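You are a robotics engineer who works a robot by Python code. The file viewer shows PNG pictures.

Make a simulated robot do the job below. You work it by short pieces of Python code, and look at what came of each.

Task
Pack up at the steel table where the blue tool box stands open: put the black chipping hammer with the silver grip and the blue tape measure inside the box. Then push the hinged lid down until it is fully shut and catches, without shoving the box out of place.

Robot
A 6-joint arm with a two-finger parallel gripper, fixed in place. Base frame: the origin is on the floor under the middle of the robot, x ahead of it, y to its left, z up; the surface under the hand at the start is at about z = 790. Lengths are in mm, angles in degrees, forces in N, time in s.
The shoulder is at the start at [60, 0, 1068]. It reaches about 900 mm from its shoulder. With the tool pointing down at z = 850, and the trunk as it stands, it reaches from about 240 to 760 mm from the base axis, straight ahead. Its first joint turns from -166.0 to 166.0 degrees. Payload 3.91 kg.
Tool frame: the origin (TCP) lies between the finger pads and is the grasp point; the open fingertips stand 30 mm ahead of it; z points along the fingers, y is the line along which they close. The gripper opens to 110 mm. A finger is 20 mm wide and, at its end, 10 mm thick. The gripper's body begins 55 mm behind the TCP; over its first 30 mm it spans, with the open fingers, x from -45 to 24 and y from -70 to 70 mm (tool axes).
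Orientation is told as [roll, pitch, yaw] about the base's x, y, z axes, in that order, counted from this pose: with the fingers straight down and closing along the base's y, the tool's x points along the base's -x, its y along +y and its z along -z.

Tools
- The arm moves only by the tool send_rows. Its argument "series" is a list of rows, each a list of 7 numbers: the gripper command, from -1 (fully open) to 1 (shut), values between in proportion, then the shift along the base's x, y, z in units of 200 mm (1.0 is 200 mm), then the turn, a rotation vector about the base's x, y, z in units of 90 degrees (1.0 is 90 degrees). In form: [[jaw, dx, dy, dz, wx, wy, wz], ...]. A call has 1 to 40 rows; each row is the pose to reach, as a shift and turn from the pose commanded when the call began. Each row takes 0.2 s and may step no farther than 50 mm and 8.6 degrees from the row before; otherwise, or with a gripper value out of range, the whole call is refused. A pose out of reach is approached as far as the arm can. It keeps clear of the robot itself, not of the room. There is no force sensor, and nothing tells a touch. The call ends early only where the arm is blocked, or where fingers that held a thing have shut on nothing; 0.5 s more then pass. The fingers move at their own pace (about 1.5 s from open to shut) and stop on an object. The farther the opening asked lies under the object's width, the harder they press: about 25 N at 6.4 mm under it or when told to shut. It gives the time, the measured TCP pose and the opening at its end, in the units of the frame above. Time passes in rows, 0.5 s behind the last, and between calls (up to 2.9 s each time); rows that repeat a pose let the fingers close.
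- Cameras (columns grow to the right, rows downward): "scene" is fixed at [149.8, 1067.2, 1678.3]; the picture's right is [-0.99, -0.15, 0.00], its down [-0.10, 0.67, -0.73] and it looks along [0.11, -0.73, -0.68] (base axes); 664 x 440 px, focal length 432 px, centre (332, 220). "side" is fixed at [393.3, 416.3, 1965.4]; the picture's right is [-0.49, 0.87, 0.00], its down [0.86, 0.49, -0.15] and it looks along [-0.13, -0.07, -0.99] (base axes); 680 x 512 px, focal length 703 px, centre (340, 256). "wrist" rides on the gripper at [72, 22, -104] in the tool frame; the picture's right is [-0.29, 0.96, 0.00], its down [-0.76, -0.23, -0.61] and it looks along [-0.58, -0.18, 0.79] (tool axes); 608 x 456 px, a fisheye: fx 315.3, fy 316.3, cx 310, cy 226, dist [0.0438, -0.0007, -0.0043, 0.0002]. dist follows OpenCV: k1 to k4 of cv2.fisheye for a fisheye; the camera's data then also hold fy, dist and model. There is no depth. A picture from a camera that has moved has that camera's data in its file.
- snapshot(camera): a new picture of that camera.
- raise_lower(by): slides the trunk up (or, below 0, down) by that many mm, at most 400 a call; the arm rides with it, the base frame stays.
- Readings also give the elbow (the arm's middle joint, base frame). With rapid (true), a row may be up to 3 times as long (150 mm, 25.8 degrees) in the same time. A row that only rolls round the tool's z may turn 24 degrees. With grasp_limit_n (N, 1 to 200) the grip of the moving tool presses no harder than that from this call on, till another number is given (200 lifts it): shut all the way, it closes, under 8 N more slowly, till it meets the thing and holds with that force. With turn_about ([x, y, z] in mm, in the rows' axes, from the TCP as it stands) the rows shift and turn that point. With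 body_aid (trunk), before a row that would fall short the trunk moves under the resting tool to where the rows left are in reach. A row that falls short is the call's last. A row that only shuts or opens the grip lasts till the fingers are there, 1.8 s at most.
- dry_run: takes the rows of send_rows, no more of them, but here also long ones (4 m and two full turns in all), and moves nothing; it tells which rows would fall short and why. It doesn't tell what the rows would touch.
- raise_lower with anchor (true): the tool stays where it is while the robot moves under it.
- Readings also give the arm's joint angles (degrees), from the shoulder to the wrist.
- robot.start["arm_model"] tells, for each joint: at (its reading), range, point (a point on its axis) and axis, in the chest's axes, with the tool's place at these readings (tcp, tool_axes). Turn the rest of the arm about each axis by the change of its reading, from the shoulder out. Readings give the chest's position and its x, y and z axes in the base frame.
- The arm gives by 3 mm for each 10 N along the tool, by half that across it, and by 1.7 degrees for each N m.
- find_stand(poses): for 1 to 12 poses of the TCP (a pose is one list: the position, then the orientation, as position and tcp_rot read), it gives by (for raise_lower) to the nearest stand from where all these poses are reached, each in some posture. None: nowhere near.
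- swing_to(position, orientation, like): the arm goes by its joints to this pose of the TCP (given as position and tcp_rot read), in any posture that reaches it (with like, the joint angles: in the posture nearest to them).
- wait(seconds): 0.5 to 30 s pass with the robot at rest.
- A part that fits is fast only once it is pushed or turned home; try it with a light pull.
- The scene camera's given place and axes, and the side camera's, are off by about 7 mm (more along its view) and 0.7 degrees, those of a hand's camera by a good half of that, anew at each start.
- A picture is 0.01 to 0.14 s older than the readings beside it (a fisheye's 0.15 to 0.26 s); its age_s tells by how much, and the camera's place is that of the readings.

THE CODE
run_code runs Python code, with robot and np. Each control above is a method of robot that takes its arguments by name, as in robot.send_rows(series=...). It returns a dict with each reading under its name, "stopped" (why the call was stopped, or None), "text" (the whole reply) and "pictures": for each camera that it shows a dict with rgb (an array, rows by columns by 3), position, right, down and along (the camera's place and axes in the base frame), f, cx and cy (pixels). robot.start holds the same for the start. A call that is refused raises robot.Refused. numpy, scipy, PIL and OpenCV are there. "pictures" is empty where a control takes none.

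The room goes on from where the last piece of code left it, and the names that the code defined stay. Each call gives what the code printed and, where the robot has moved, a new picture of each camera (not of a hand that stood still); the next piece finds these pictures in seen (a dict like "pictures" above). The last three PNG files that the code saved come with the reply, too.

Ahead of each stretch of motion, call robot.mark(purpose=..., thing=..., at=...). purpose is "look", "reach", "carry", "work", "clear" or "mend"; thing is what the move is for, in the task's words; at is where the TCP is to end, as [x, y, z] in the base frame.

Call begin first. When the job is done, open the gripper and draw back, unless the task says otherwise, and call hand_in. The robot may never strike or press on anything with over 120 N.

Request:
begin()

```text
The code runs in /workdir/runs/start0.
time_s: 0.0
position: [100.1, 369.7, 1237.7]
tcp_rot: [-0.1, 0.0, 0.0]
grip_width: 109.9
joint angles: [-83.8, 10.0, 0.0, 72.9, 0.0, 97.1, 83.8]
elbow: [63.2, 31.1, 1429.8]
trunk travel left (down, up): [-508.0, 82.0]
chest position: [-0.1, 1.4, 1068.8]
chest axes: [[1.0, -0.0002, 0.0002], [0.0002, 1.0, -0.0011], [-0.0002, 0.0011, 1.0]]
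at 0 s; pictures: scene, wrist, side
```

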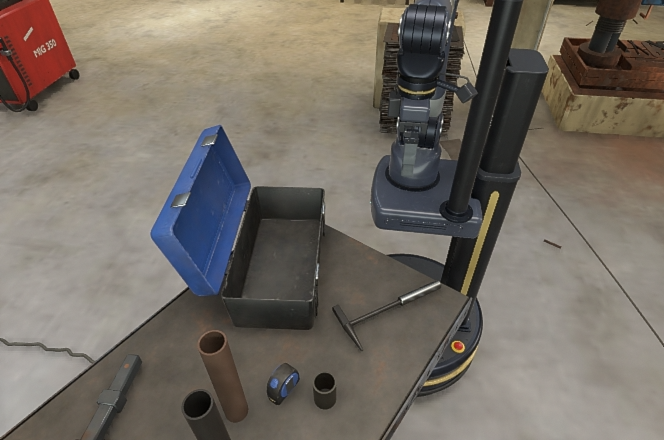

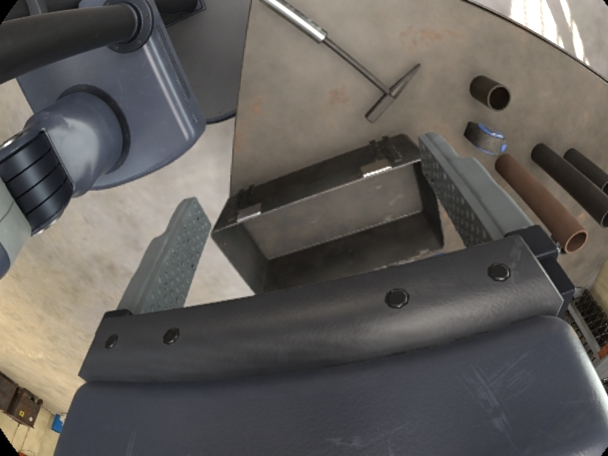

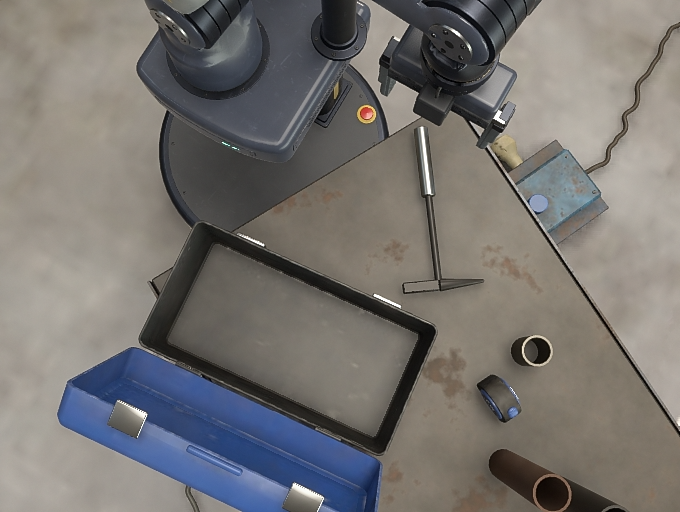

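```python
import numpy as np, cv2
from PIL import Image
st=robot.start
for k,v in st.items():
    if k!='pictures': print(k,v)
for c,p in st['pictures'].items():
    print(c,{k:(v if k!='rgb' else v.shape) for k,v in p.items()})
def zoom(p,box,s,name):
    im=Image.fromarray(p['rgb']).crop(box)
    im=im.resize((int(im.width*s),int(im.height*s)),Image.BICUBIC); im.save(name)
P0=st['pictures']
zoom(P0['side'],(0,0,680,512),2,'a.png')
zoom(P0['scene'],(120,100,500,440),3.5,'b.png')
zoom(P0['wrist'],(0,0,608,456),2,'c.png')
```

```text
stopped None
text time_s: 0.0
position: [100.1, 369.7, 1237.7]
tcp_rot: [-0.1, 0.0, 0.0]
grip_width: 109.9
joint angles: [-83.8, 10.0, 0.0, 72.9, 0.0, 97.1, 83.8]
elbow: [63.2, 31.1, 1429.8]
trunk travel left (down, up): [-508.0, 82.0]
chest position: [-0.1, 1.4, 1068.8]
chest axes: [[1.0, -0.0002, 0.0002], [0.0002, 1.0, -0.0011], [-0.0002, 0.0011, 1.0]]
time_s 0.0
position [100.1, 369.7, 1237.7]
tcp_rot [-0.1, 0.0, 0.0]
grip_width 109.9
joint angles [-83.8, 10.0, 0.0, 72.9, 0.0, 97.1, 83.8]
elbow [63.2, 31.1, 1429.8]
trunk travel left (down, up) [-508.0, 82.0]
chest position [-0.1, 1.4, 1068.8]
chest axes [[1.0, -0.0002, 0.0002], [0.0002, 1.0, -0.0011], [-0.0002, 0.0011, 1.0]]
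arm_model {'at': [-83.78, 9.96, 0.0, 72.94, 0.0, 97.1, 83.79], 'range': [[-164.0, 164.0], [-84.0, 118.0], [0.0, 0.0], [2.0, 152.0], [-164.0, 164.0], [-115.0, 115.0], [-172.0, 172.0]], 'point': [[60.2, -1.0, -165.5], [60.2, -1.2, 0.1], [62.3, 17.5, 107.7], [63.9, 31.7, 363.9], [75.9, 141.4, 347.5], [100.4, 366.8, 376.0], [100.4, 366.9, 306.0]], 'axis': [[-0.0002, 0.0011, -1.0], [-0.9941, 0.1083, 0.0003], [0.0, 0.0, 0.0], [-0.9941, 0.1083, 0.0003], [0.1075, 0.9864, 0.1246], [-0.9941, 0.1083, 0.0003], [-0.0001, 0.0011, -1.0]], 'slides': [False, False, False, False, False, False, False], 'tcp': [100.4, 367.0, 171.0], 'tool_axes': [[-1.0, 0.0002, 0.0001], [0.0002, 1.0, 0.0011], [-0.0001, 0.0011, -1.0]]}
scene {'position': array([ 149.8, 1067.2, 1678.3]), 'right': array([-0.9889, -0.1487,  0.    ]), 'down': array([-0.101 ,  0.6713, -0.7342]), 'along': array([ 0.1092, -0.7261, -0.6789]), 'f': 432.2, 'cx': 332.0, 'cy': 220.0, 'age_s': 0.118, 'rgb': (440, 664, 3)}
wrist {'position': array([  28. ,  391.9, 1341.7]), 'right': array([ 0.2905,  0.9569, -0.0017]), 'down': array([ 0.7598, -0.2296,  0.6083]), 'along': array([ 0.5817, -0.1781, -0.7938]), 'f': 315.3, 'cx': 310.0, 'cy': 226.0, 'fy': 316.3, 'dist': array([ 0.0438, -0.0007, -0.0043,  0.0002]), 'model': 'fisheye', 'age_s': 0.237, 'rgb': (456, 608, 3)}
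side {'position': array([ 393.3,  416.3, 1965.4]), 'right': array([-0.4914,  0.8709,  0.    ]), 'down': array([ 0.8608,  0.4858, -0.1518]), 'along': array([-0.1322, -0.0746, -0.9884]), 'f': 703.4, 'cx': 340.0, 'cy': 256.0, 'age_s': 0.111, 'rgb': (512, 680, 3)}
at 0 s; pictures: a.png, b.png, c.png
```

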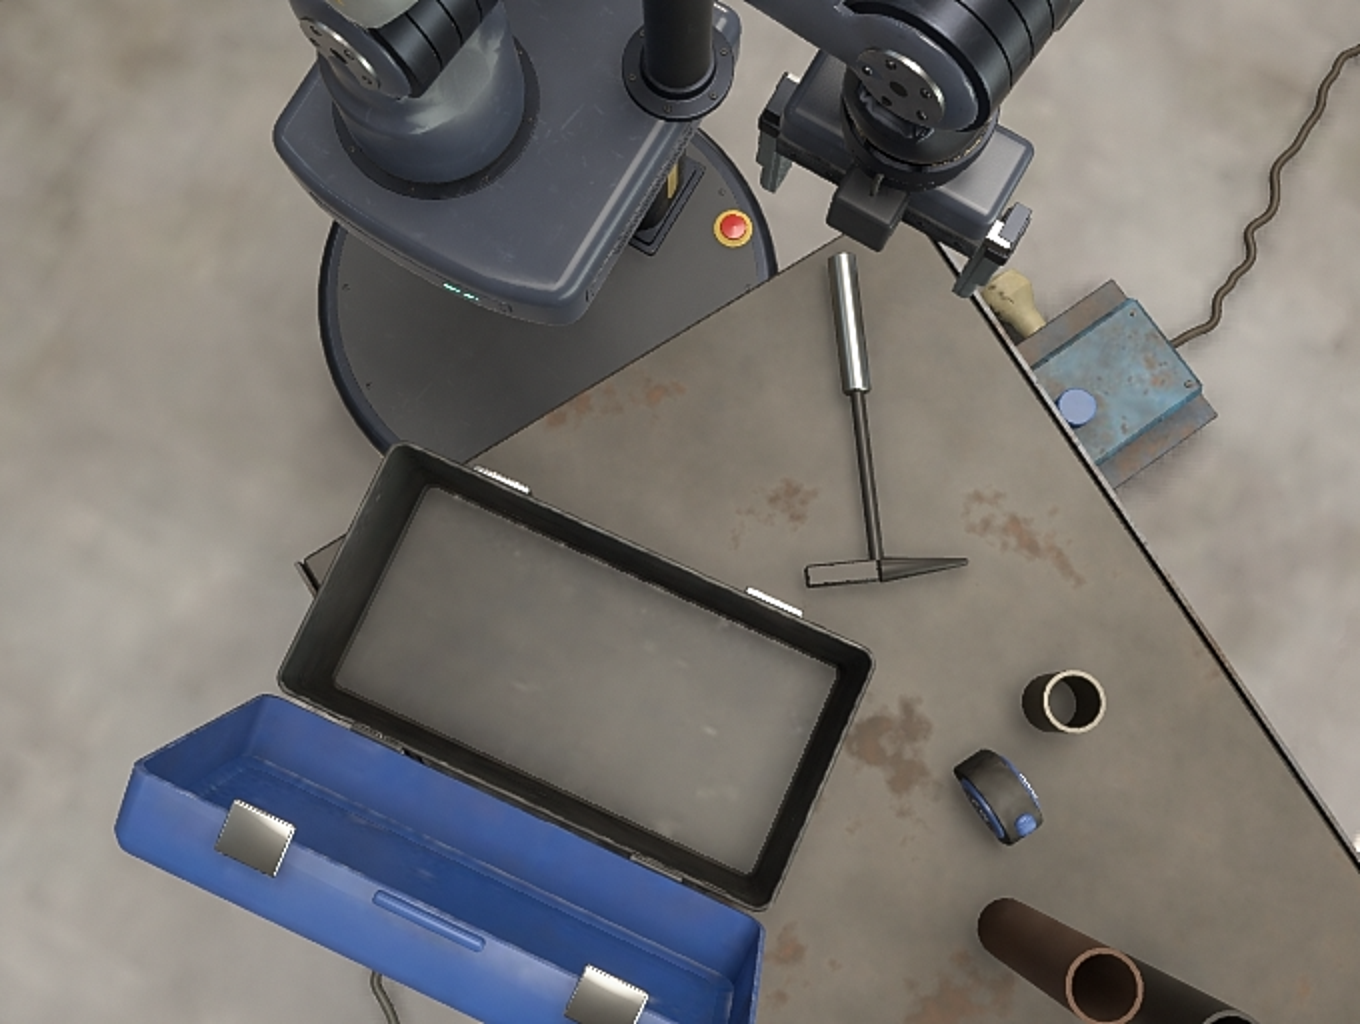

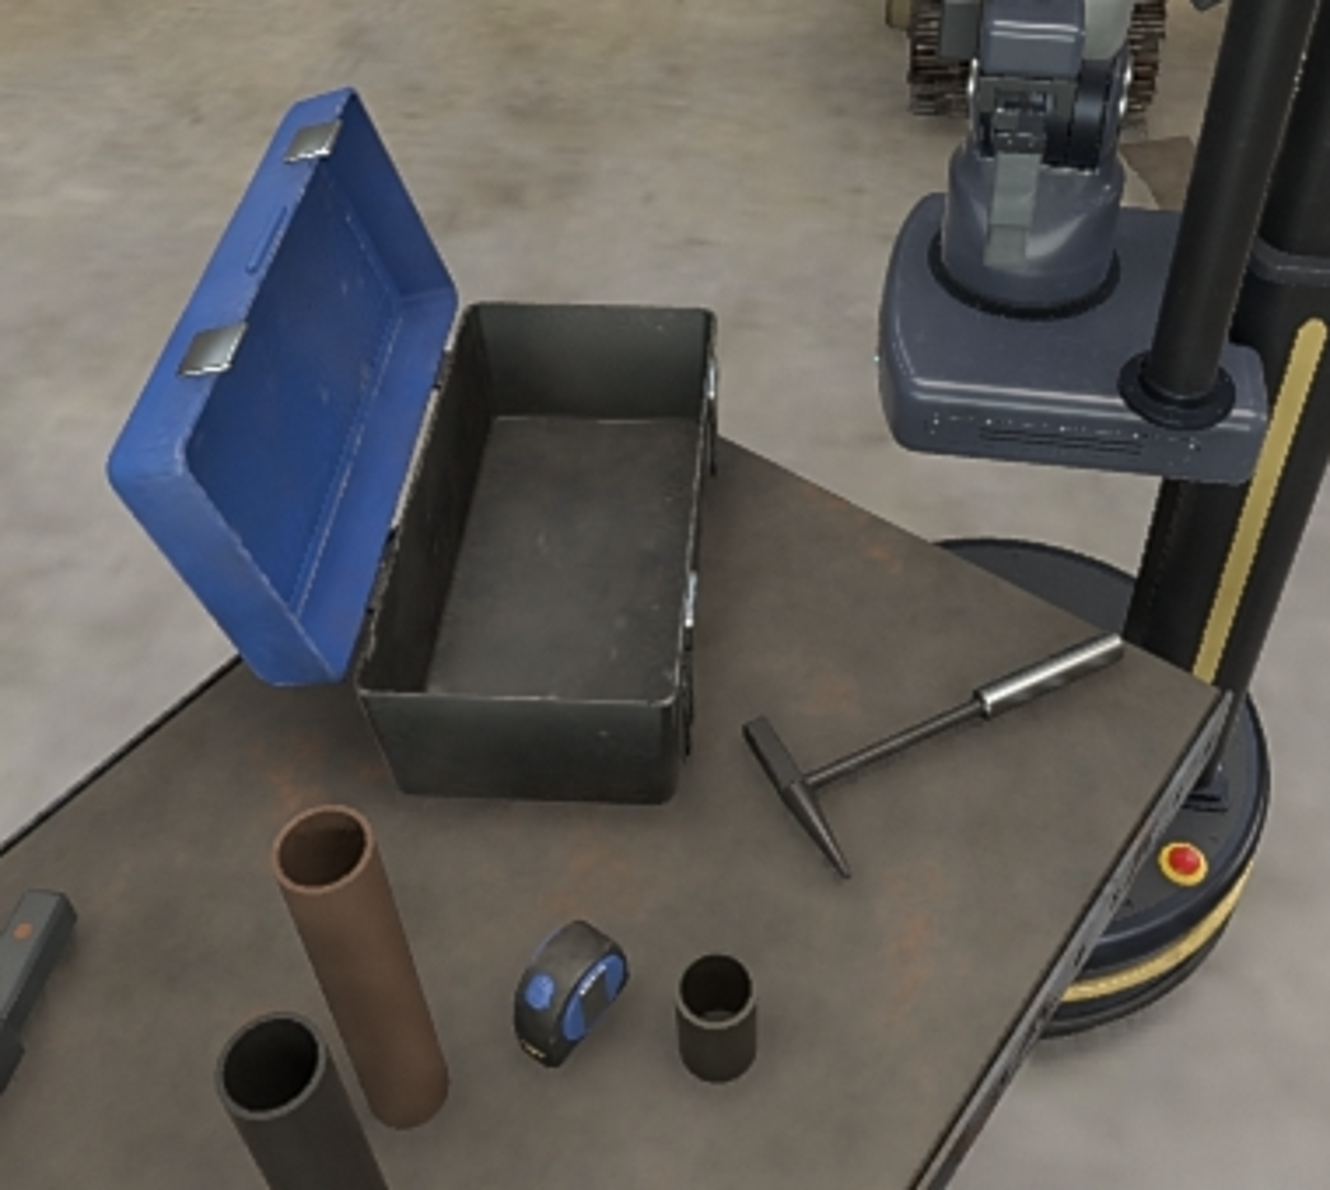

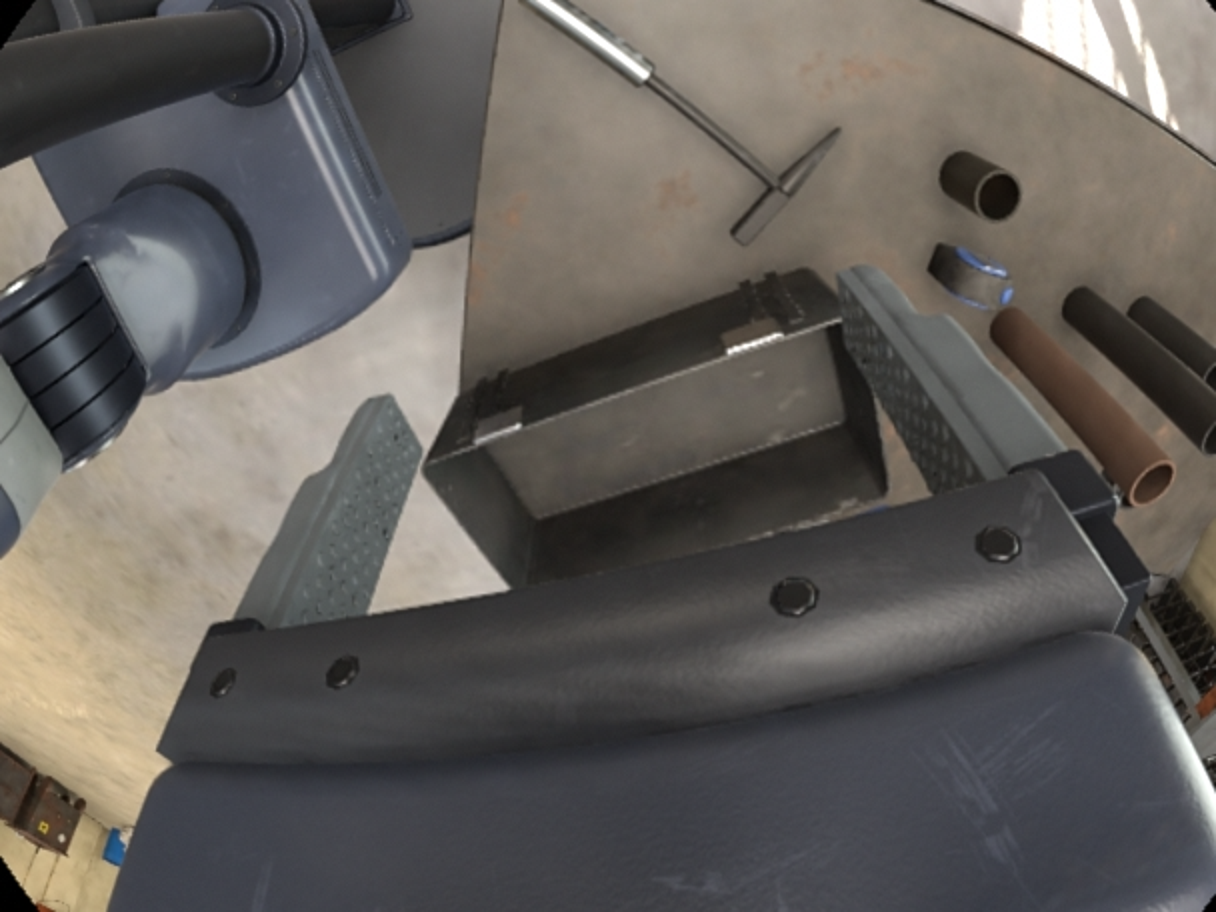

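```python
from PIL import ImageDraw
from scipy.spatial.transform import Rotation as Rot
def ray(p,u,v):
    if p.get('model')=='fisheye':
        K=np.array([[p['f'],0,p['cx']],[0,p['fy'],p['cy']],[0,0,1.]])
        xd=(u-p['cx'])/p['f']; yd=(v-p['cy'])/p['fy']; td=np.hypot(xd,yd); k=p['dist']; t=td
        for _ in range(30):
            t=td/(1+k[0]*t**2+k[1]*t**4+k[2]*t**6+k[3]*t**8)
        s=np.sin(t)/max(td,1e-9); c=np.array([xd*s,yd*s,np.cos(t)])
    else:
        c=np.array([(u-p['cx'])/p['f'],(v-p['cy'])/p['f'],1.])
    d=c[0]*np.array(p['right'])+c[1]*np.array(p['down'])+c[2]*np.array(p['along'])
    return np.array(p['position'],float),d/np.linalg.norm(d)
def proj(p,X):
    r=np.array(X,float)-p['position']; c=np.array([r@p['right'],r@p['down'],r@p['along']])
    if p.get('model')=='fisheye':
        rr=np.hypot(c[0],c[1]); t=np.arctan2(rr,c[2]); k=p['dist']; td=t*(1+k[0]*t**2+k[1]*t**4+k[2]*t**6+k[3]*t**8)
        return np.array([p['cx']+p['f']*td*c[0]/max(rr,1e-9),p['cy']+p['fy']*td*c[1]/max(rr,1e-9)])
    return np.array([p['cx']+p['f']*c[0]/c[2],p['cy']+p['f']*c[1]/c[2]])
def atz(p,u,v,z):
    o,d=ray(p,u,v); return o+d*(z-o[2])/d[2]
def tri(obs):
    A=np.zeros((3,3));b=np.zeros(3);rs=[]
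    for p,u,v in obs:
        o,d=ray(p,u,v);M=np.eye(3)-np.outer(d,d);A+=M;b+=M@o;rs.append((o,M))
    X=np.linalg.solve(A,b)
    return X.round(1),[round(float(np.linalg.norm(M@(X-o))),1) for o,M in rs]
def gz(p,box,s,name,step=10,pts=None,gamma=1.0):
    a=p['rgb']
    if gamma!=1: a=(255*(a/255.)**gamma).astype(np.uint8)
    im=Image.fromarray(a).crop(box); im=im.resize((int(im.width*s),int(im.height*s)),Image.BICUBIC)
    d=ImageDraw.Draw(im)
    for u in range((box[0]//step+1)*step,box[2],step):
        x=(u-box[0]+0.5)*s; d.line([(x,0),(x,8)],fill=(255,255,0)); d.text((x+2,8),str(u),fill=(255,255,0))
        for v in range((box[1]//step+1)*step,box[3],step):
            y=(v-box[1]+0.5)*s; d.ellipse([x-1,y-1,x+1,y+1],fill=(255,255,0))
    for v in range((box[1]//step+1)*step,box[3],step):
        y=(v-box[1]+0.5)*s; d.line([(0,y),(8,y)],fill=(255,255,0)); d.text((10,y-5),str(v),fill=(255,255,0))
    if pts is not None:
        for X in pts:
            u,v=proj(p,X); x=(u-box[0]+0.5)*s;y=(v-box[1]+0.5)*s
            d.ellipse([x-3,y-3,x+3,y+3],outline=(255,0,0))
    im.save(name)
gz(P0['side'],(370,110,570,440),4,'a.png',20,gamma=0.8)
gz(P0['scene'],(250,260,480,420),6,'b.png',10,gamma=0.8)
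gz(P0['wrist'],(240,0,540,200),5,'c.png',10,gamma=0.8)
```

```text
at 0 s; pictures: a.png, b.png, c.png
```

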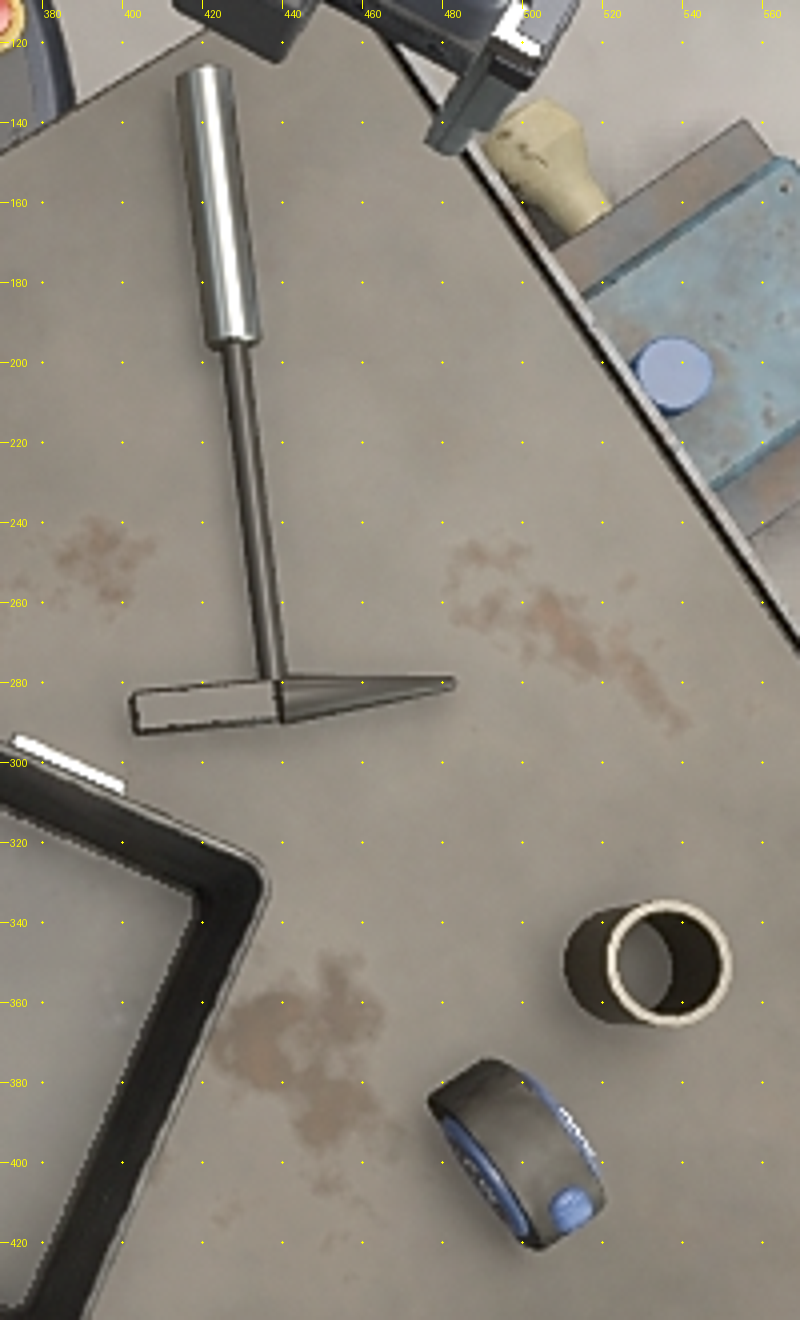

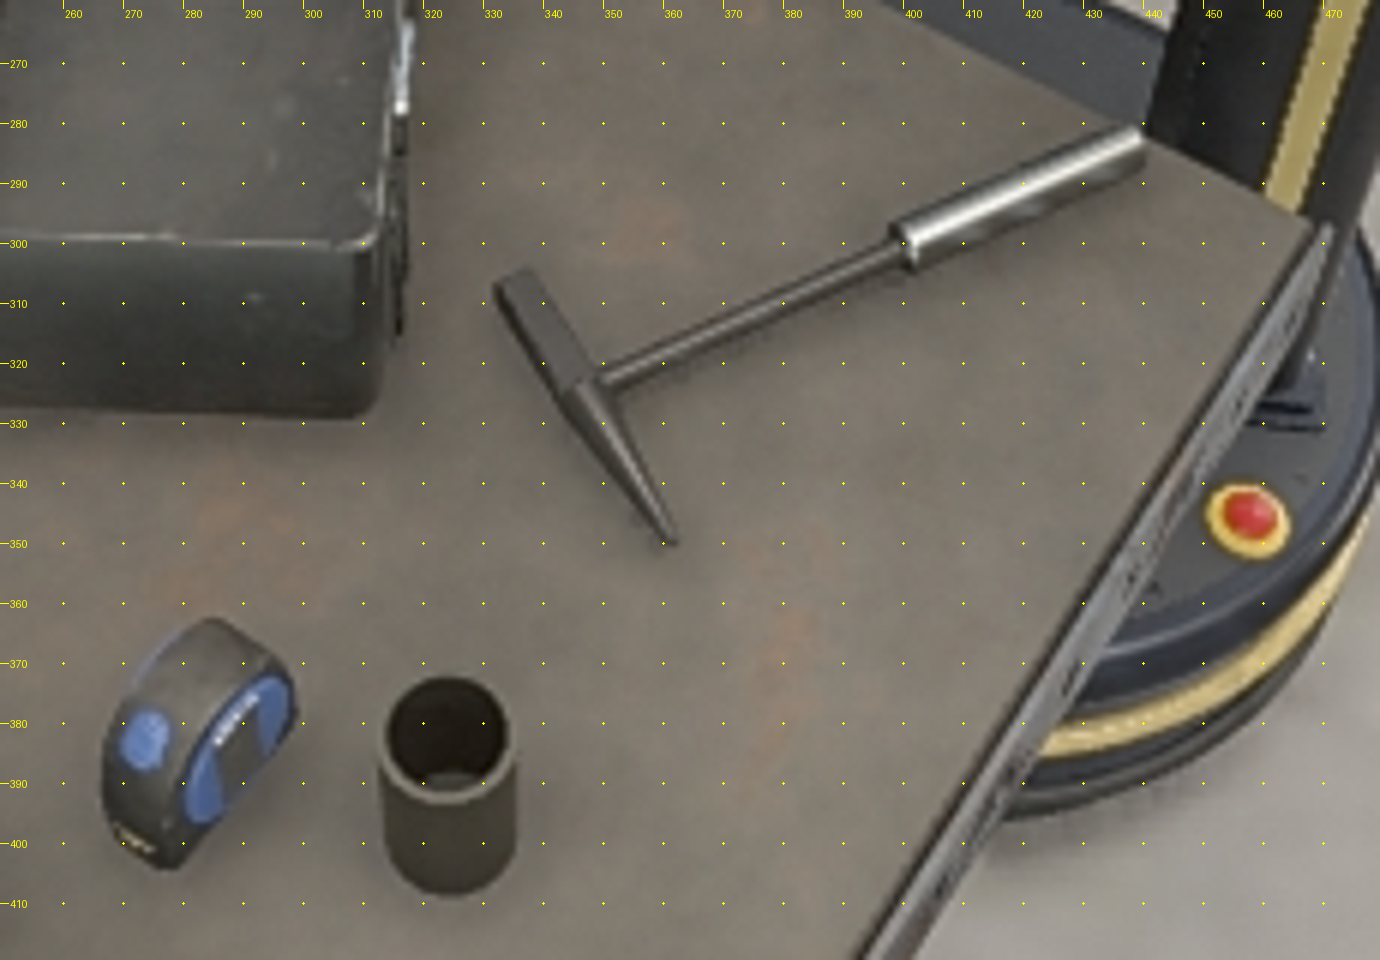

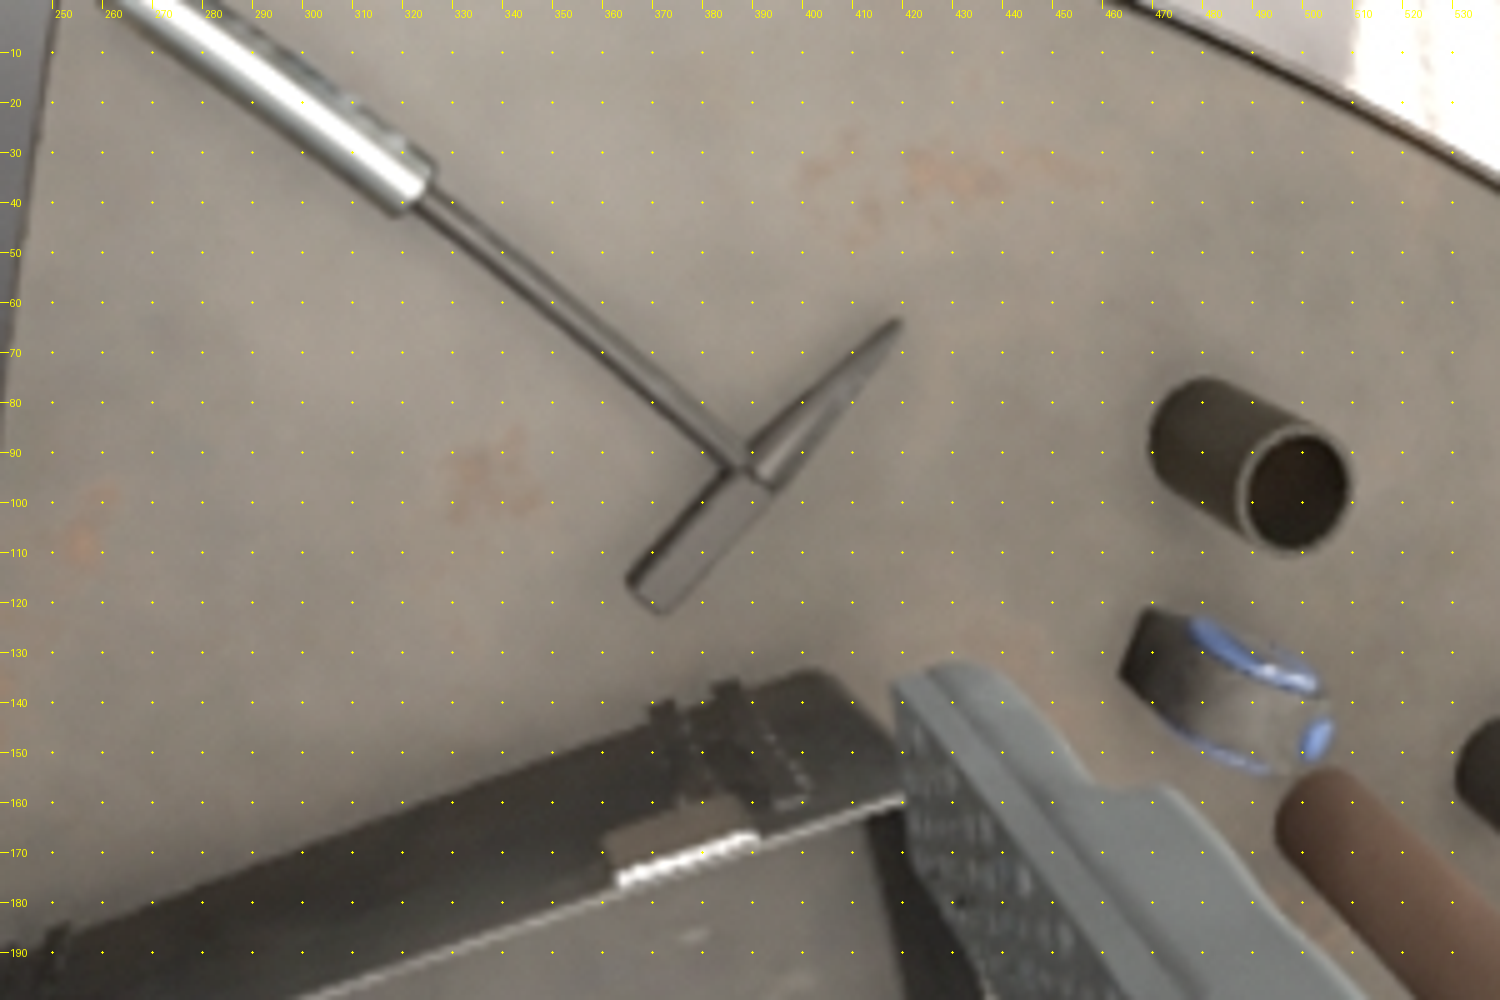

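```python
gz(P0['side'],(40,200,450,512),3.6,'a.png',20,gamma=0.7)
gz(P0['scene'],(140,115,340,340),6,'b.png',10,gamma=0.7)
gz(P0['wrist'],(195,120,460,310),5.5,'c.png',10,gamma=0.6)
```

```text
at 0 s; pictures: a.png, b.png, c.png
```

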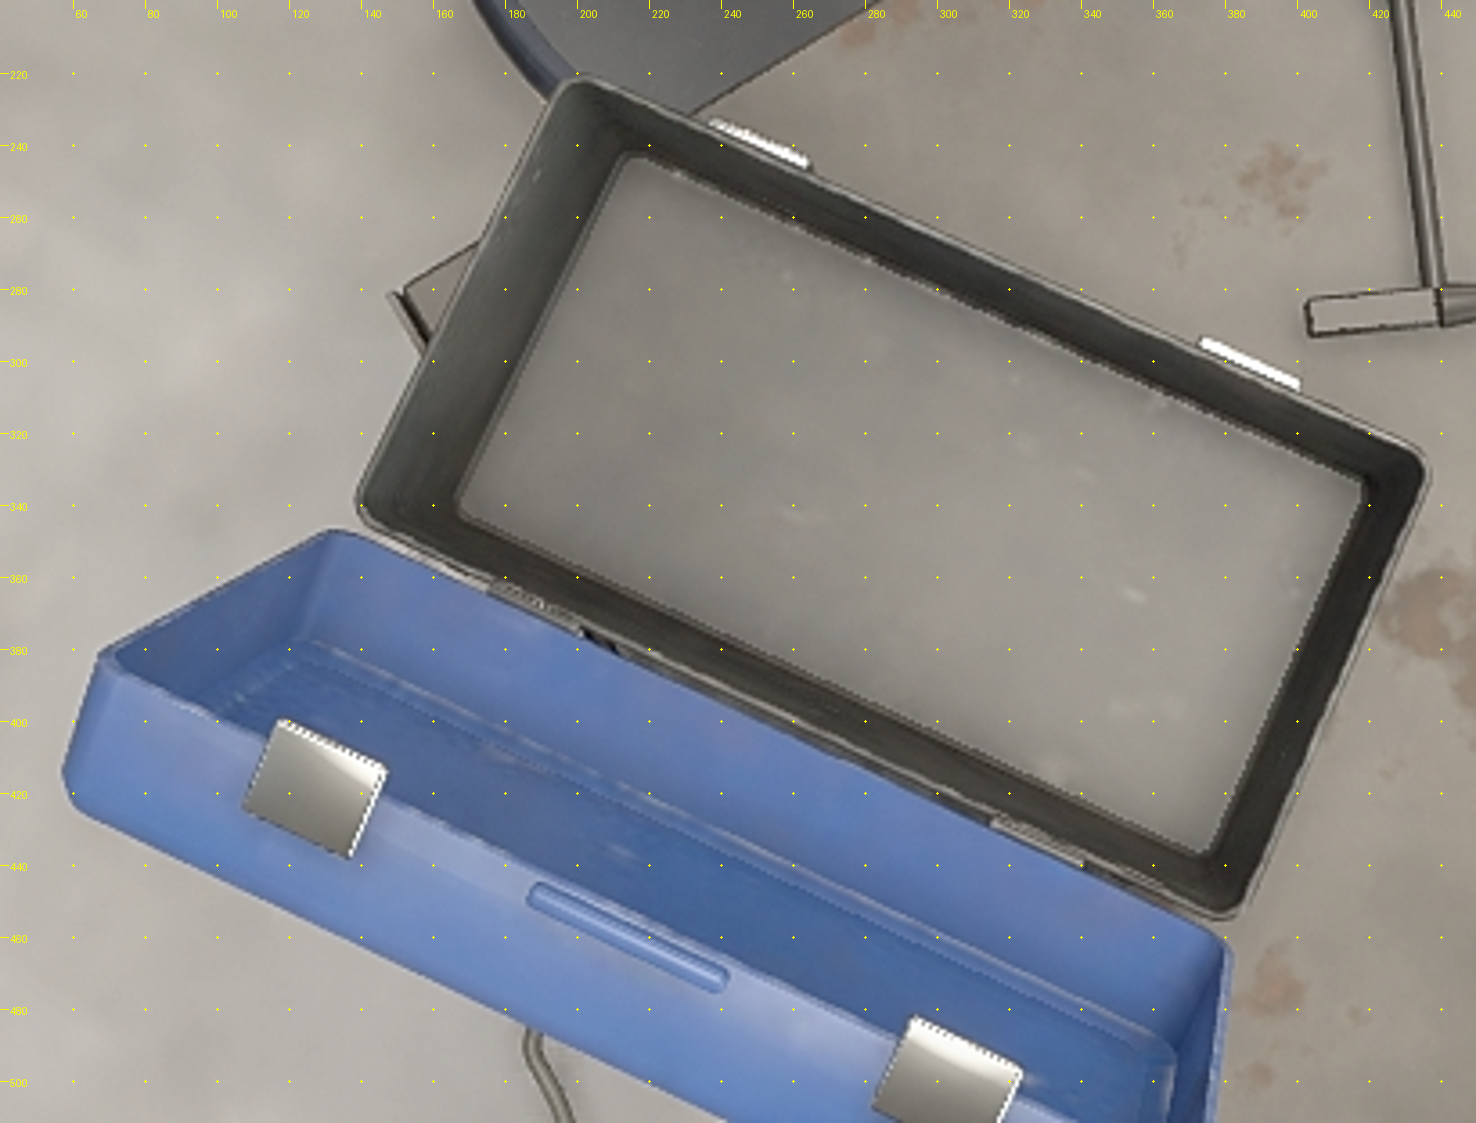

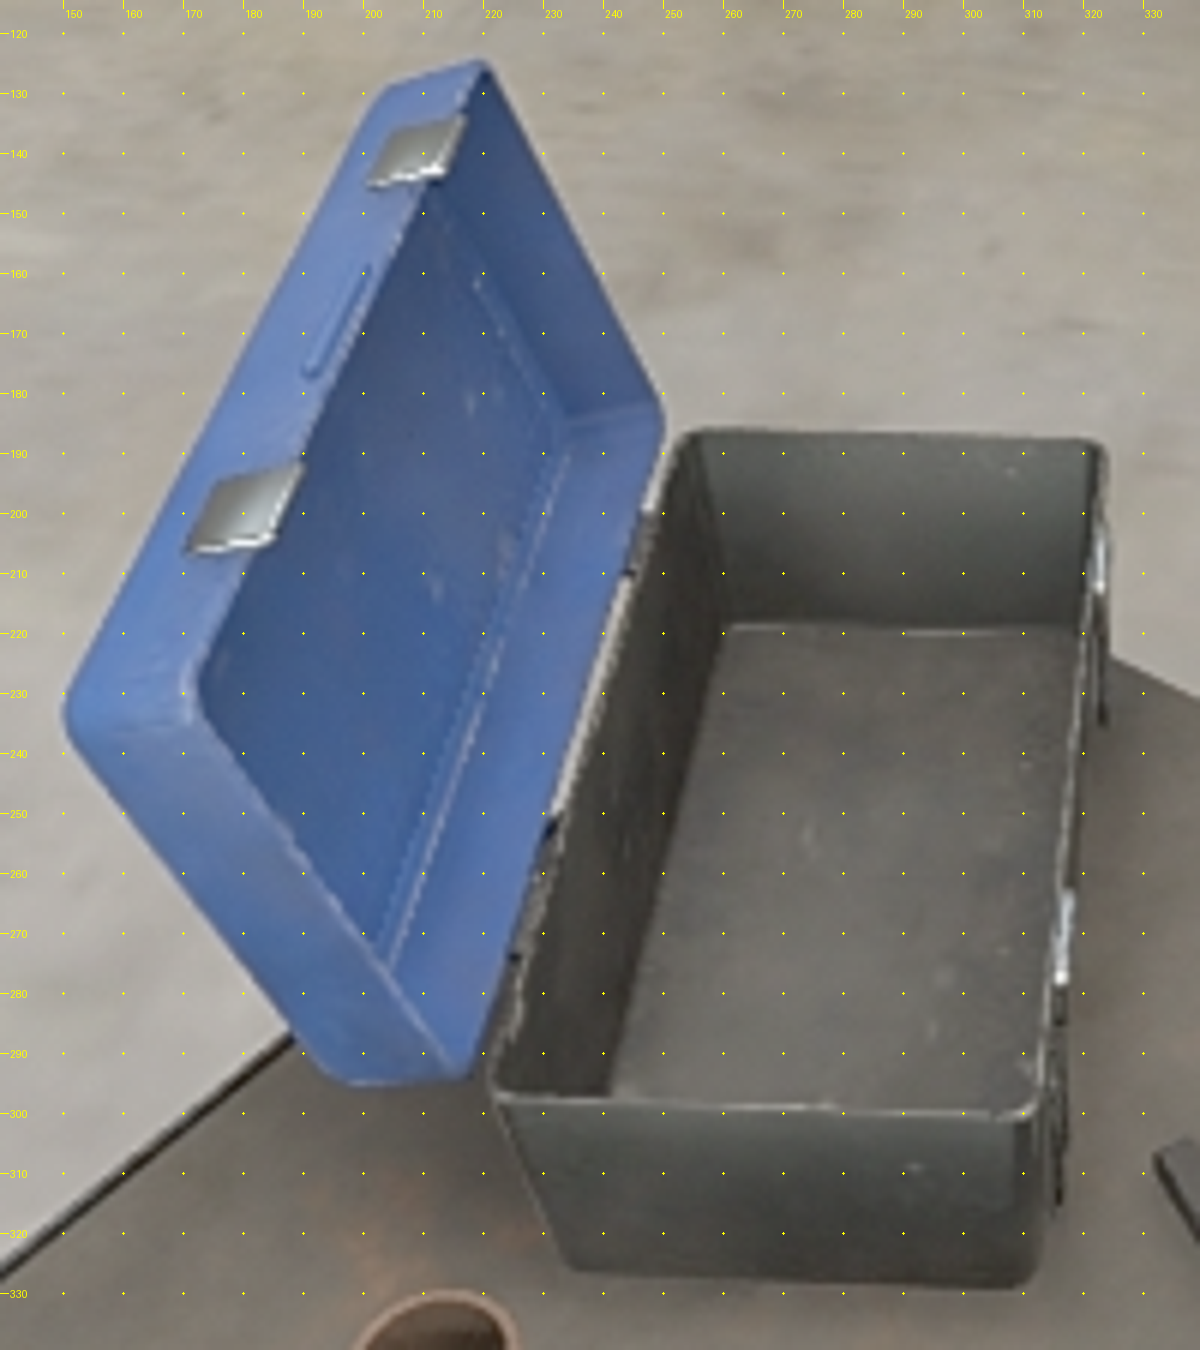

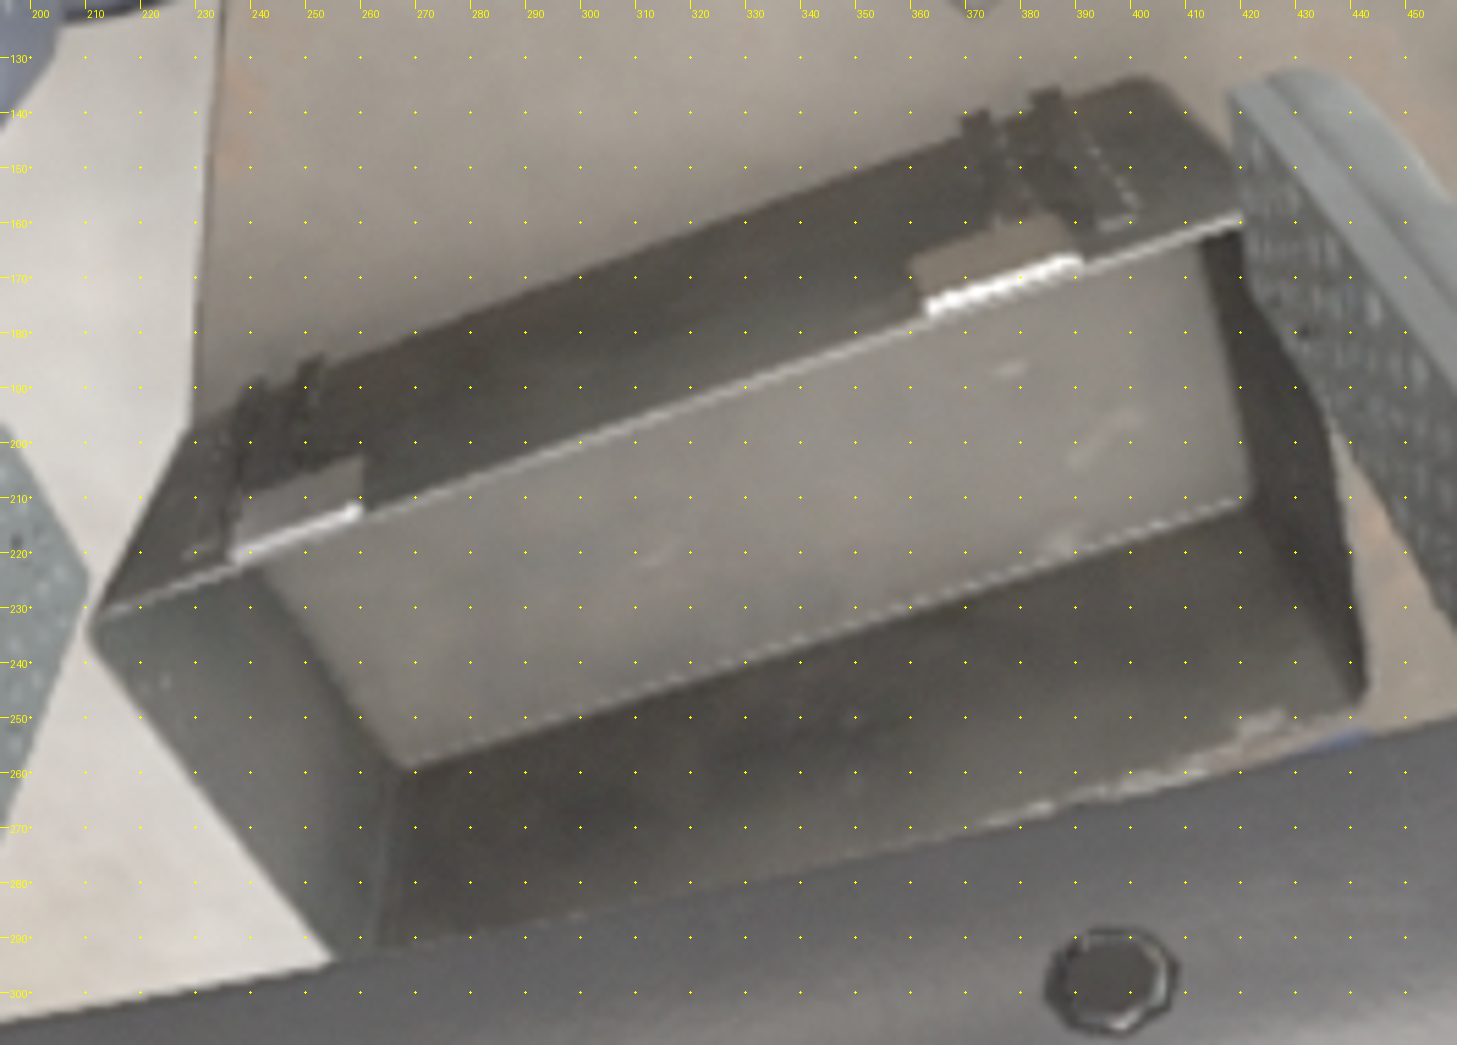

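```python
from scipy.optimize import least_squares
S,C,W=P0['side'],P0['scene'],P0['wrist']
F={
'spike':dict(side=(483,280.3),scene=(361.7,349.8),wrist=(419.3,63.5)),
'headc':dict(side=(439,284.5),scene=(346,324),wrist=(391,95)),
'gripj':dict(side=(427.5,195),scene=(399.5,300.5),wrist=(323,38)),
'gripend':dict(side=(420.3,126.5),scene=(439,283.5)),
'chisel':dict(side=(402.5,287.5),scene=(334.5,305.5),wrist=(368.5,119.5)),
'spipe':dict(side=(536.5,350),scene=(324,382.5),wrist=(498.3,97.3)),
'button':dict(side=(512,411.5),scene=(273.7,382.8),wrist=(503,147.5)),
'c1a':dict(side=(373.5,294.5),scene=(317.5,263.5),wrist=(363,175.5)),
'c1b':dict(side=(400,306.5),scene=(316.3,277.5),wrist=(390.5,167)),
'c2a':dict(side=(237,233.3),scene=(323.3,203),wrist=(236.5,220.5)),
'c2b':dict(side=(264,245),scene=(322.7,212.5),wrist=(260,212)),
'A':dict(side=(199,220.5),scene=(323,188),wrist=(210.5,233.5)),
'B':dict(side=(436,326.5),scene=(311,300)),
'Cc':dict(side=(382.5,455),scene=(221.5,297.3),wrist=(443,247.5)),
'D':dict(side=(138.5,342),scene=(254,186)),
'bpipe':dict(side=(552,493),scene=(212.3,342.3),wrist=(576,241.5)),
'Db':dict(side=(166,341.5),scene=(260,218.7),wrist=(267,259.5)),
'Cb':dict(side=(375.5,437),wrist=(422,210)),
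'l2a':dict(side=(117,399.5),scene=(217,133.5)),
'l2b':dict(side=(147,413),scene=(213,143.5)),
'l2c':dict(side=(137,437.5),scene=(200.5,145.5)),
'l1a':dict(side=(293.5,481.5),scene=(190,191.5)),
'l1b':dict(side=(323.5,496),scene=(184.5,204.5)),
'rib1':dict(side=(187.5,447),scene=(200.5,159)),
'rib2':dict(side=(240.5,472),scene=(191,176.5)),
'lidc':dict(side=(68,381),scene=(220,124.5)),
'lidtopc':dict(side=(58,420),scene=(202.5,129.5)),
}
for k,o in F.items():
    print(k,tri([(P0[c],*uv) for c,uv in o.items()]))
print([proj(S,[100.1,369.7+s*60,1207.7]) for s in(-1,1)])
gz(S,(360,20,530,160),8,'a.png',10,pts=[[100.1+a,369.7+s*b,1207.7] for s in(-1,1) for a in(-10,10) for b in (55,65)],gamma=0.7)
```

```text
spike (array([155.1, 550.2, 801.8]), [5.9, 6.3, 7.5])
headc (array([198.2, 489.9, 804.6]), [5.4, 6.4, 7.2])
gripj (array([ 75. , 402.5, 807.4]), [3.8, 6.6, 6.9])
gripend (array([-17.6, 339.8, 818.6]), [3.0, 3.0])
chisel (array([232.6, 440.8, 803.8]), [4.1, 6.5, 6.6])
spipe (array([222.4, 667. , 857.2]), [6.0, 6.0, 6.8])
button (array([323.8, 679.3, 850.2]), [5.4, 5.3, 6.0])
c1a (array([279.1, 405.1, 910.9]), [4.3, 6.0, 5.7])
c1b (array([274.9, 449.1, 912.8]), [3.6, 5.4, 5.3])
c2a (array([301.3, 178.8, 907.4]), [4.2, 6.2, 4.9])
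c2b (array([295.9, 225. , 911.6]), [3.2, 6.1, 4.8])
A (array([312.4, 119.5, 910.7]), [3.2, 6.0, 4.4])
B (array([277.2, 513.6, 920.5]), [1.6, 1.6])
Cc (array([476. , 529.7, 906.5]), [5.2, 3.0, 4.1])
D (array([513.2, 140. , 912.8]), [1.0, 1.0])
bpipe (array([ 400. ,  720.9, 1048.4]), [5.5, 4.7, 4.9])
Db (array([505.5, 141.7, 786.9]), [4.7, 5.2, 5.3])
Cb (array([468.2, 522. , 780.6]), [3.1, 3.1])
l2a (array([ 559.2,  208.6, 1122.1]), [1.1, 1.1])
l2b (array([ 555.9,  246.8, 1118.4]), [1.3, 1.3])
l2c (array([ 586.9,  250.2, 1111.9]), [1.2, 1.2])
l1a (array([ 535.9,  435.3, 1126.1]), [0.1, 0.1])
l1b (array([ 532.8,  473.3, 1124.1]), [0.5, 0.5])
rib1 (array([ 565.2,  307.7, 1115. ]), [0.1, 0.1])
rib2 (array([ 558.9,  376.7, 1117.7]), [0.5, 0.5])
lidc (array([ 574.7,  143. , 1107.7]), [3.5, 3.5])
lidtopc (array([ 621.4,  153.2, 1094.8]), [2.5, 2.5])
[array([385.30103694,  88.77164068]), array([479.2619947 , 138.99380965])]
at 0 s; pictures: a.png
```

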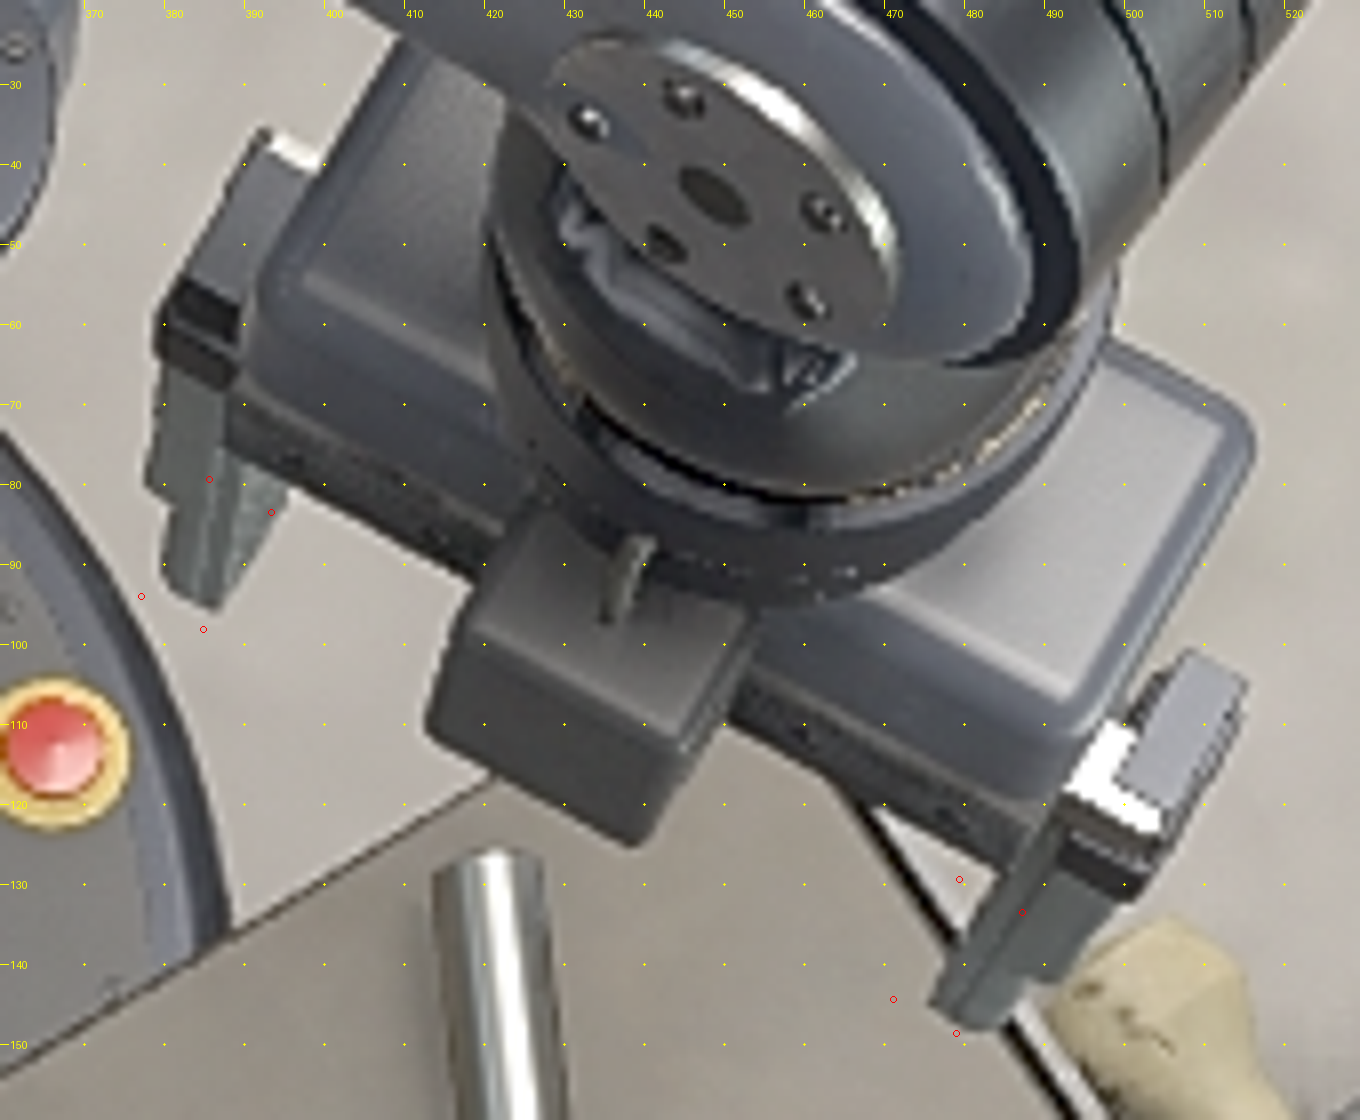

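```python
def corr(p,x,local=False):
    q=dict(p); M=np.array([p['right'],p['down'],p['along']],float).T
    M2=M@Rot.from_rotvec(np.radians(x[3:6])).as_matrix()
    q['position']=np.array(p['position'],float)+M@x[:3]; q['right'],q['down'],q['along']=M2.T
    return q
CAMS=['side','scene','wrist']
OBS=[(k,c,P0[c],uv) for k,o in F.items() for c,uv in o.items()]
KNOWN=[('side',S,(386.5,95.8),[108.5,314.7,1207.7]),('side',S,(475.5,144.7),[108.5,424.7,1207.7])]
ZPRI={'spike':(799,6),'gripj':(801,6),'gripend':(802,6)}
def bundle():
    names=sorted(set(o[0] for o in OBS))
    X0=np.array([tri([(p,*uv) for k,c,p,uv in OBS if k==n])[0] for n in names])
    def res(x):
        cs={c:x[6*i:6*i+6] for i,c in enumerate(CAMS)}; X=x[18:].reshape(-1,3); r=[]
        cache={}
        for k,c,p,uv in OBS:
            if id(p) not in cache: cache[id(p)]=corr(p,cs[c])
            r+=list((proj(cache[id(p)],X[names.index(k)])-uv)/0.8)
        for c,p,uv,Xk in KNOWN: r+=list((proj(corr(p,cs[c]),Xk)-uv)/1.2)
        for c in CAMS:
            s=(2.5,0.25) if c=='wrist' else (5,0.45)
            r+=list(cs[c][:3]/s[0])+list(cs[c][3:]/s[1])
        for k,(z,s) in ZPRI.items(): r.append((X[names.index(k),2]-z)/s)
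        return np.array(r)
    sol=least_squares(res,np.r_[np.zeros(18),X0.ravel()],loss='soft_l1',f_scale=1.5)
    cs={c:sol.x[6*i:6*i+6] for i,c in enumerate(CAMS)}
    X=dict(zip(names,sol.x[18:].reshape(-1,3)))
    return cs,X,sol
CS,X,sol=bundle()
np.set_printoptions(precision=1,suppress=True)
for c in CS: print(c,CS[c][:3],np.round(CS[c][3:],2).tolist())
for k in X: print(k,X[k])
print(np.sqrt(np.mean(sol.fun[:2*len(OBS)]**2))*.8)
```

```text
side [ 0.2  1.5 11.2] [0.29, -0.09, -0.13]
scene [ 2.5  2.6 -8.6] [0.03, 0.35, 0.35]
wrist [1.1 1.2 1.9] [-0.06, 0.19, 0.11]
A [308.  122.3 914.5]
B [271.7 509.2 910. ]
Cb [461.1 518.6 795.1]
Cc [471.4 529.  909.5]
D [507.2 138.6 911.9]
Db [497.9 145.9 794.8]
bpipe [ 397.1  718.8 1048.3]
button [321. 678. 850.]
c1a [275.6 405.1 912.4]
c1b [271.7 448.7 913.9]
c2a [296.6 181.3 912.4]
c2b [291.8 226.7 914.6]
chisel [229.6 440.6 803.8]
gripend [-27.7 333.5 802.8]
gripj [ 72.  402.  802.9]
headc [195.5 489.6 803.4]
l1a [ 530.7  432.6 1124.6]
l1b [ 528.   470.2 1121.9]
l2a [ 552.5  208.7 1123.7]
l2b [ 549.2  246.2 1119.6]
l2c [ 579.8  249.7 1113.5]
lidc [ 566.1  143.6 1110.1]
lidtopc [ 612.7  154.1 1097.7]
rib1 [ 559.3  306.5 1115.5]
rib2 [ 553.   374.5 1117.3]
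spike [152.6 549.9 799.2]
spipe [220.  666.3 855.7]
0.2602447793057802
at 0 s; pictures: none, as the robot has not moved
```

```python
from scipy.interpolate import PchipInterpolator
from scipy.ndimage import gaussian_filter1d
R0=np.diag([-1.,1,-1])
def RPY(r,p,y): return Rot.from_euler('xyz',[r,p,y],degrees=True)
CMD=dict(p=np.array([100.1,369.7,1237.7]),R=RPY(0,0,0),w=110.)
def jaw(w): return float(np.clip(1-w/55.,-1,1))
def mkrows(poses):
    return [[jaw(w),*((np.array(p)-CMD['p'])/200),*(np.degrees((R*CMD['R'].inv()).as_rotvec())/90)] for p,R,w in poses]
def plan(wps,v=42,wv=7.5,blend=25,ramp=3.0):
    """wps: (pos,Rot,width); rounded polyline, eased at both ends. v mm/row, wv deg/row"""
    pts=[(CMD['p'],CMD['R'],CMD['w'])]+list(wps)
    Q=np.array([[*p,*np.degrees((R*CMD['R'].inv()).as_rotvec()),w] for p,R,w in pts],float)
    seg=np.maximum(np.linalg.norm(np.diff(Q[:,:3],axis=0),axis=1),np.linalg.norm(np.diff(Q[:,3:6],axis=0),axis=1)*v/wv)
    s=np.r_[0,np.cumsum(np.maximum(seg,1e-3))]; n=max(int(s[-1]),10); ss=np.linspace(0,s[-1],n+1)
    D=np.array([np.interp(ss,s,Q[:,i]) for i in range(7)]).T
    if len(pts)>2 and blend>0:
        m=min(n,int(4*blend)); E=np.vstack([2*D[0]-D[m:0:-1],D,2*D[-1]-D[-2:-m-2:-1]])
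        D=gaussian_filter1d(E,blend,axis=0,mode='nearest')[m:m+n+1]; D[0]=Q[0]; D[-1]=Q[-1]
    c=np.r_[0,np.cumsum(np.maximum(np.linalg.norm(np.diff(D[:,:3],axis=0),axis=1)/v,np.linalg.norm(np.diff(D[:,3:6],axis=0),axis=1)/wv)+1e-9)]
    N=max(int(np.ceil(c[-1]+ramp)),3); r=min(ramp,N/2)
    t=np.linspace(0,N,N*50+1); vel=np.where(t<r,0.5-0.5*np.cos(np.pi*t/r),np.where(t>N-r,0.5-0.5*np.cos(np.pi*(N-t)/r),1))
    u=np.r_[0,np.cumsum((vel[1:]+vel[:-1])/2)]; u=(u/u[-1]*c[-1])[50::50]
    O=np.array([np.interp(u,c,D[:,i]) for i in range(7)]).T
    return [(o[:3],Rot.from_rotvec(np.radians(o[3:6]))*CMD['R'],o[6]) for o in O]
LOG=[]
def run(poses,**kw):
    rows=[[float(a) for a in r] for r in mkrows(poses)]
    r=robot.send_rows(series=rows,**kw)
    CMD['p'],CMD['R'],CMD['w']=np.array(poses[-1][0],float),poses[-1][1],poses[-1][2]
    LOG.append(r); print(r['text']); print('stopped:',r['stopped'],' cmd',CMD['p'],CMD['R'].as_euler('xyz',degrees=True))
    return r
def dry(poses):
    r=robot.dry_run(series=[[float(a) for a in r] for r in mkrows(poses)]); print(len(poses),'rows;',r['text'])
def show(poses):
    for p,R,w in poses: print(np.array(p),R.as_euler('xyz',degrees=True),round(w))
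hd=X['headc'][:2]-X['gripend'][:2]; hd/=np.linalg.norm(hd); hyaw=np.degrees(np.arctan2(hd[1],hd[0]))
G=X['headc'][:2]-95*hd
print(G,hyaw)
ps=plan([([*G,890],RPY(0,0,hyaw),50)])
show(ps); dry(ps)
```

```text
[117.6 435.2] 34.96334566942389
[ 100.3  370.3 1234.4] [0.  0.  0.3] 109
[ 101.2  374.  1215. ] [0.  0.  2.3] 106
[ 103.   380.6 1179.8] [0.  0.  5.8] 100
[ 105.   387.9 1141.1] [0.  0.  9.7] 93
[ 106.9  395.2 1102.5] [ 0.   0.  13.6] 87
[ 108.9  402.4 1063.8] [ 0.   0.  17.5] 80
[ 110.8  409.7 1025.2] [ 0.   0.  21.4] 73
[112.7 417.  986.6] [ 0.   0.  25.3] 67
[114.7 424.3 947.9] [ 0.   0.  29.1] 60
[116.5 430.9 912.7] [ 0.   0.  32.7] 54
[117.4 434.6 893.3] [ 0.   0.  34.6] 51
[117.6 435.2 890. ] [ 0.  0. 35.] 50
12 rows; every row is in reach
at 0 s; pictures: scene, wrist, side
```

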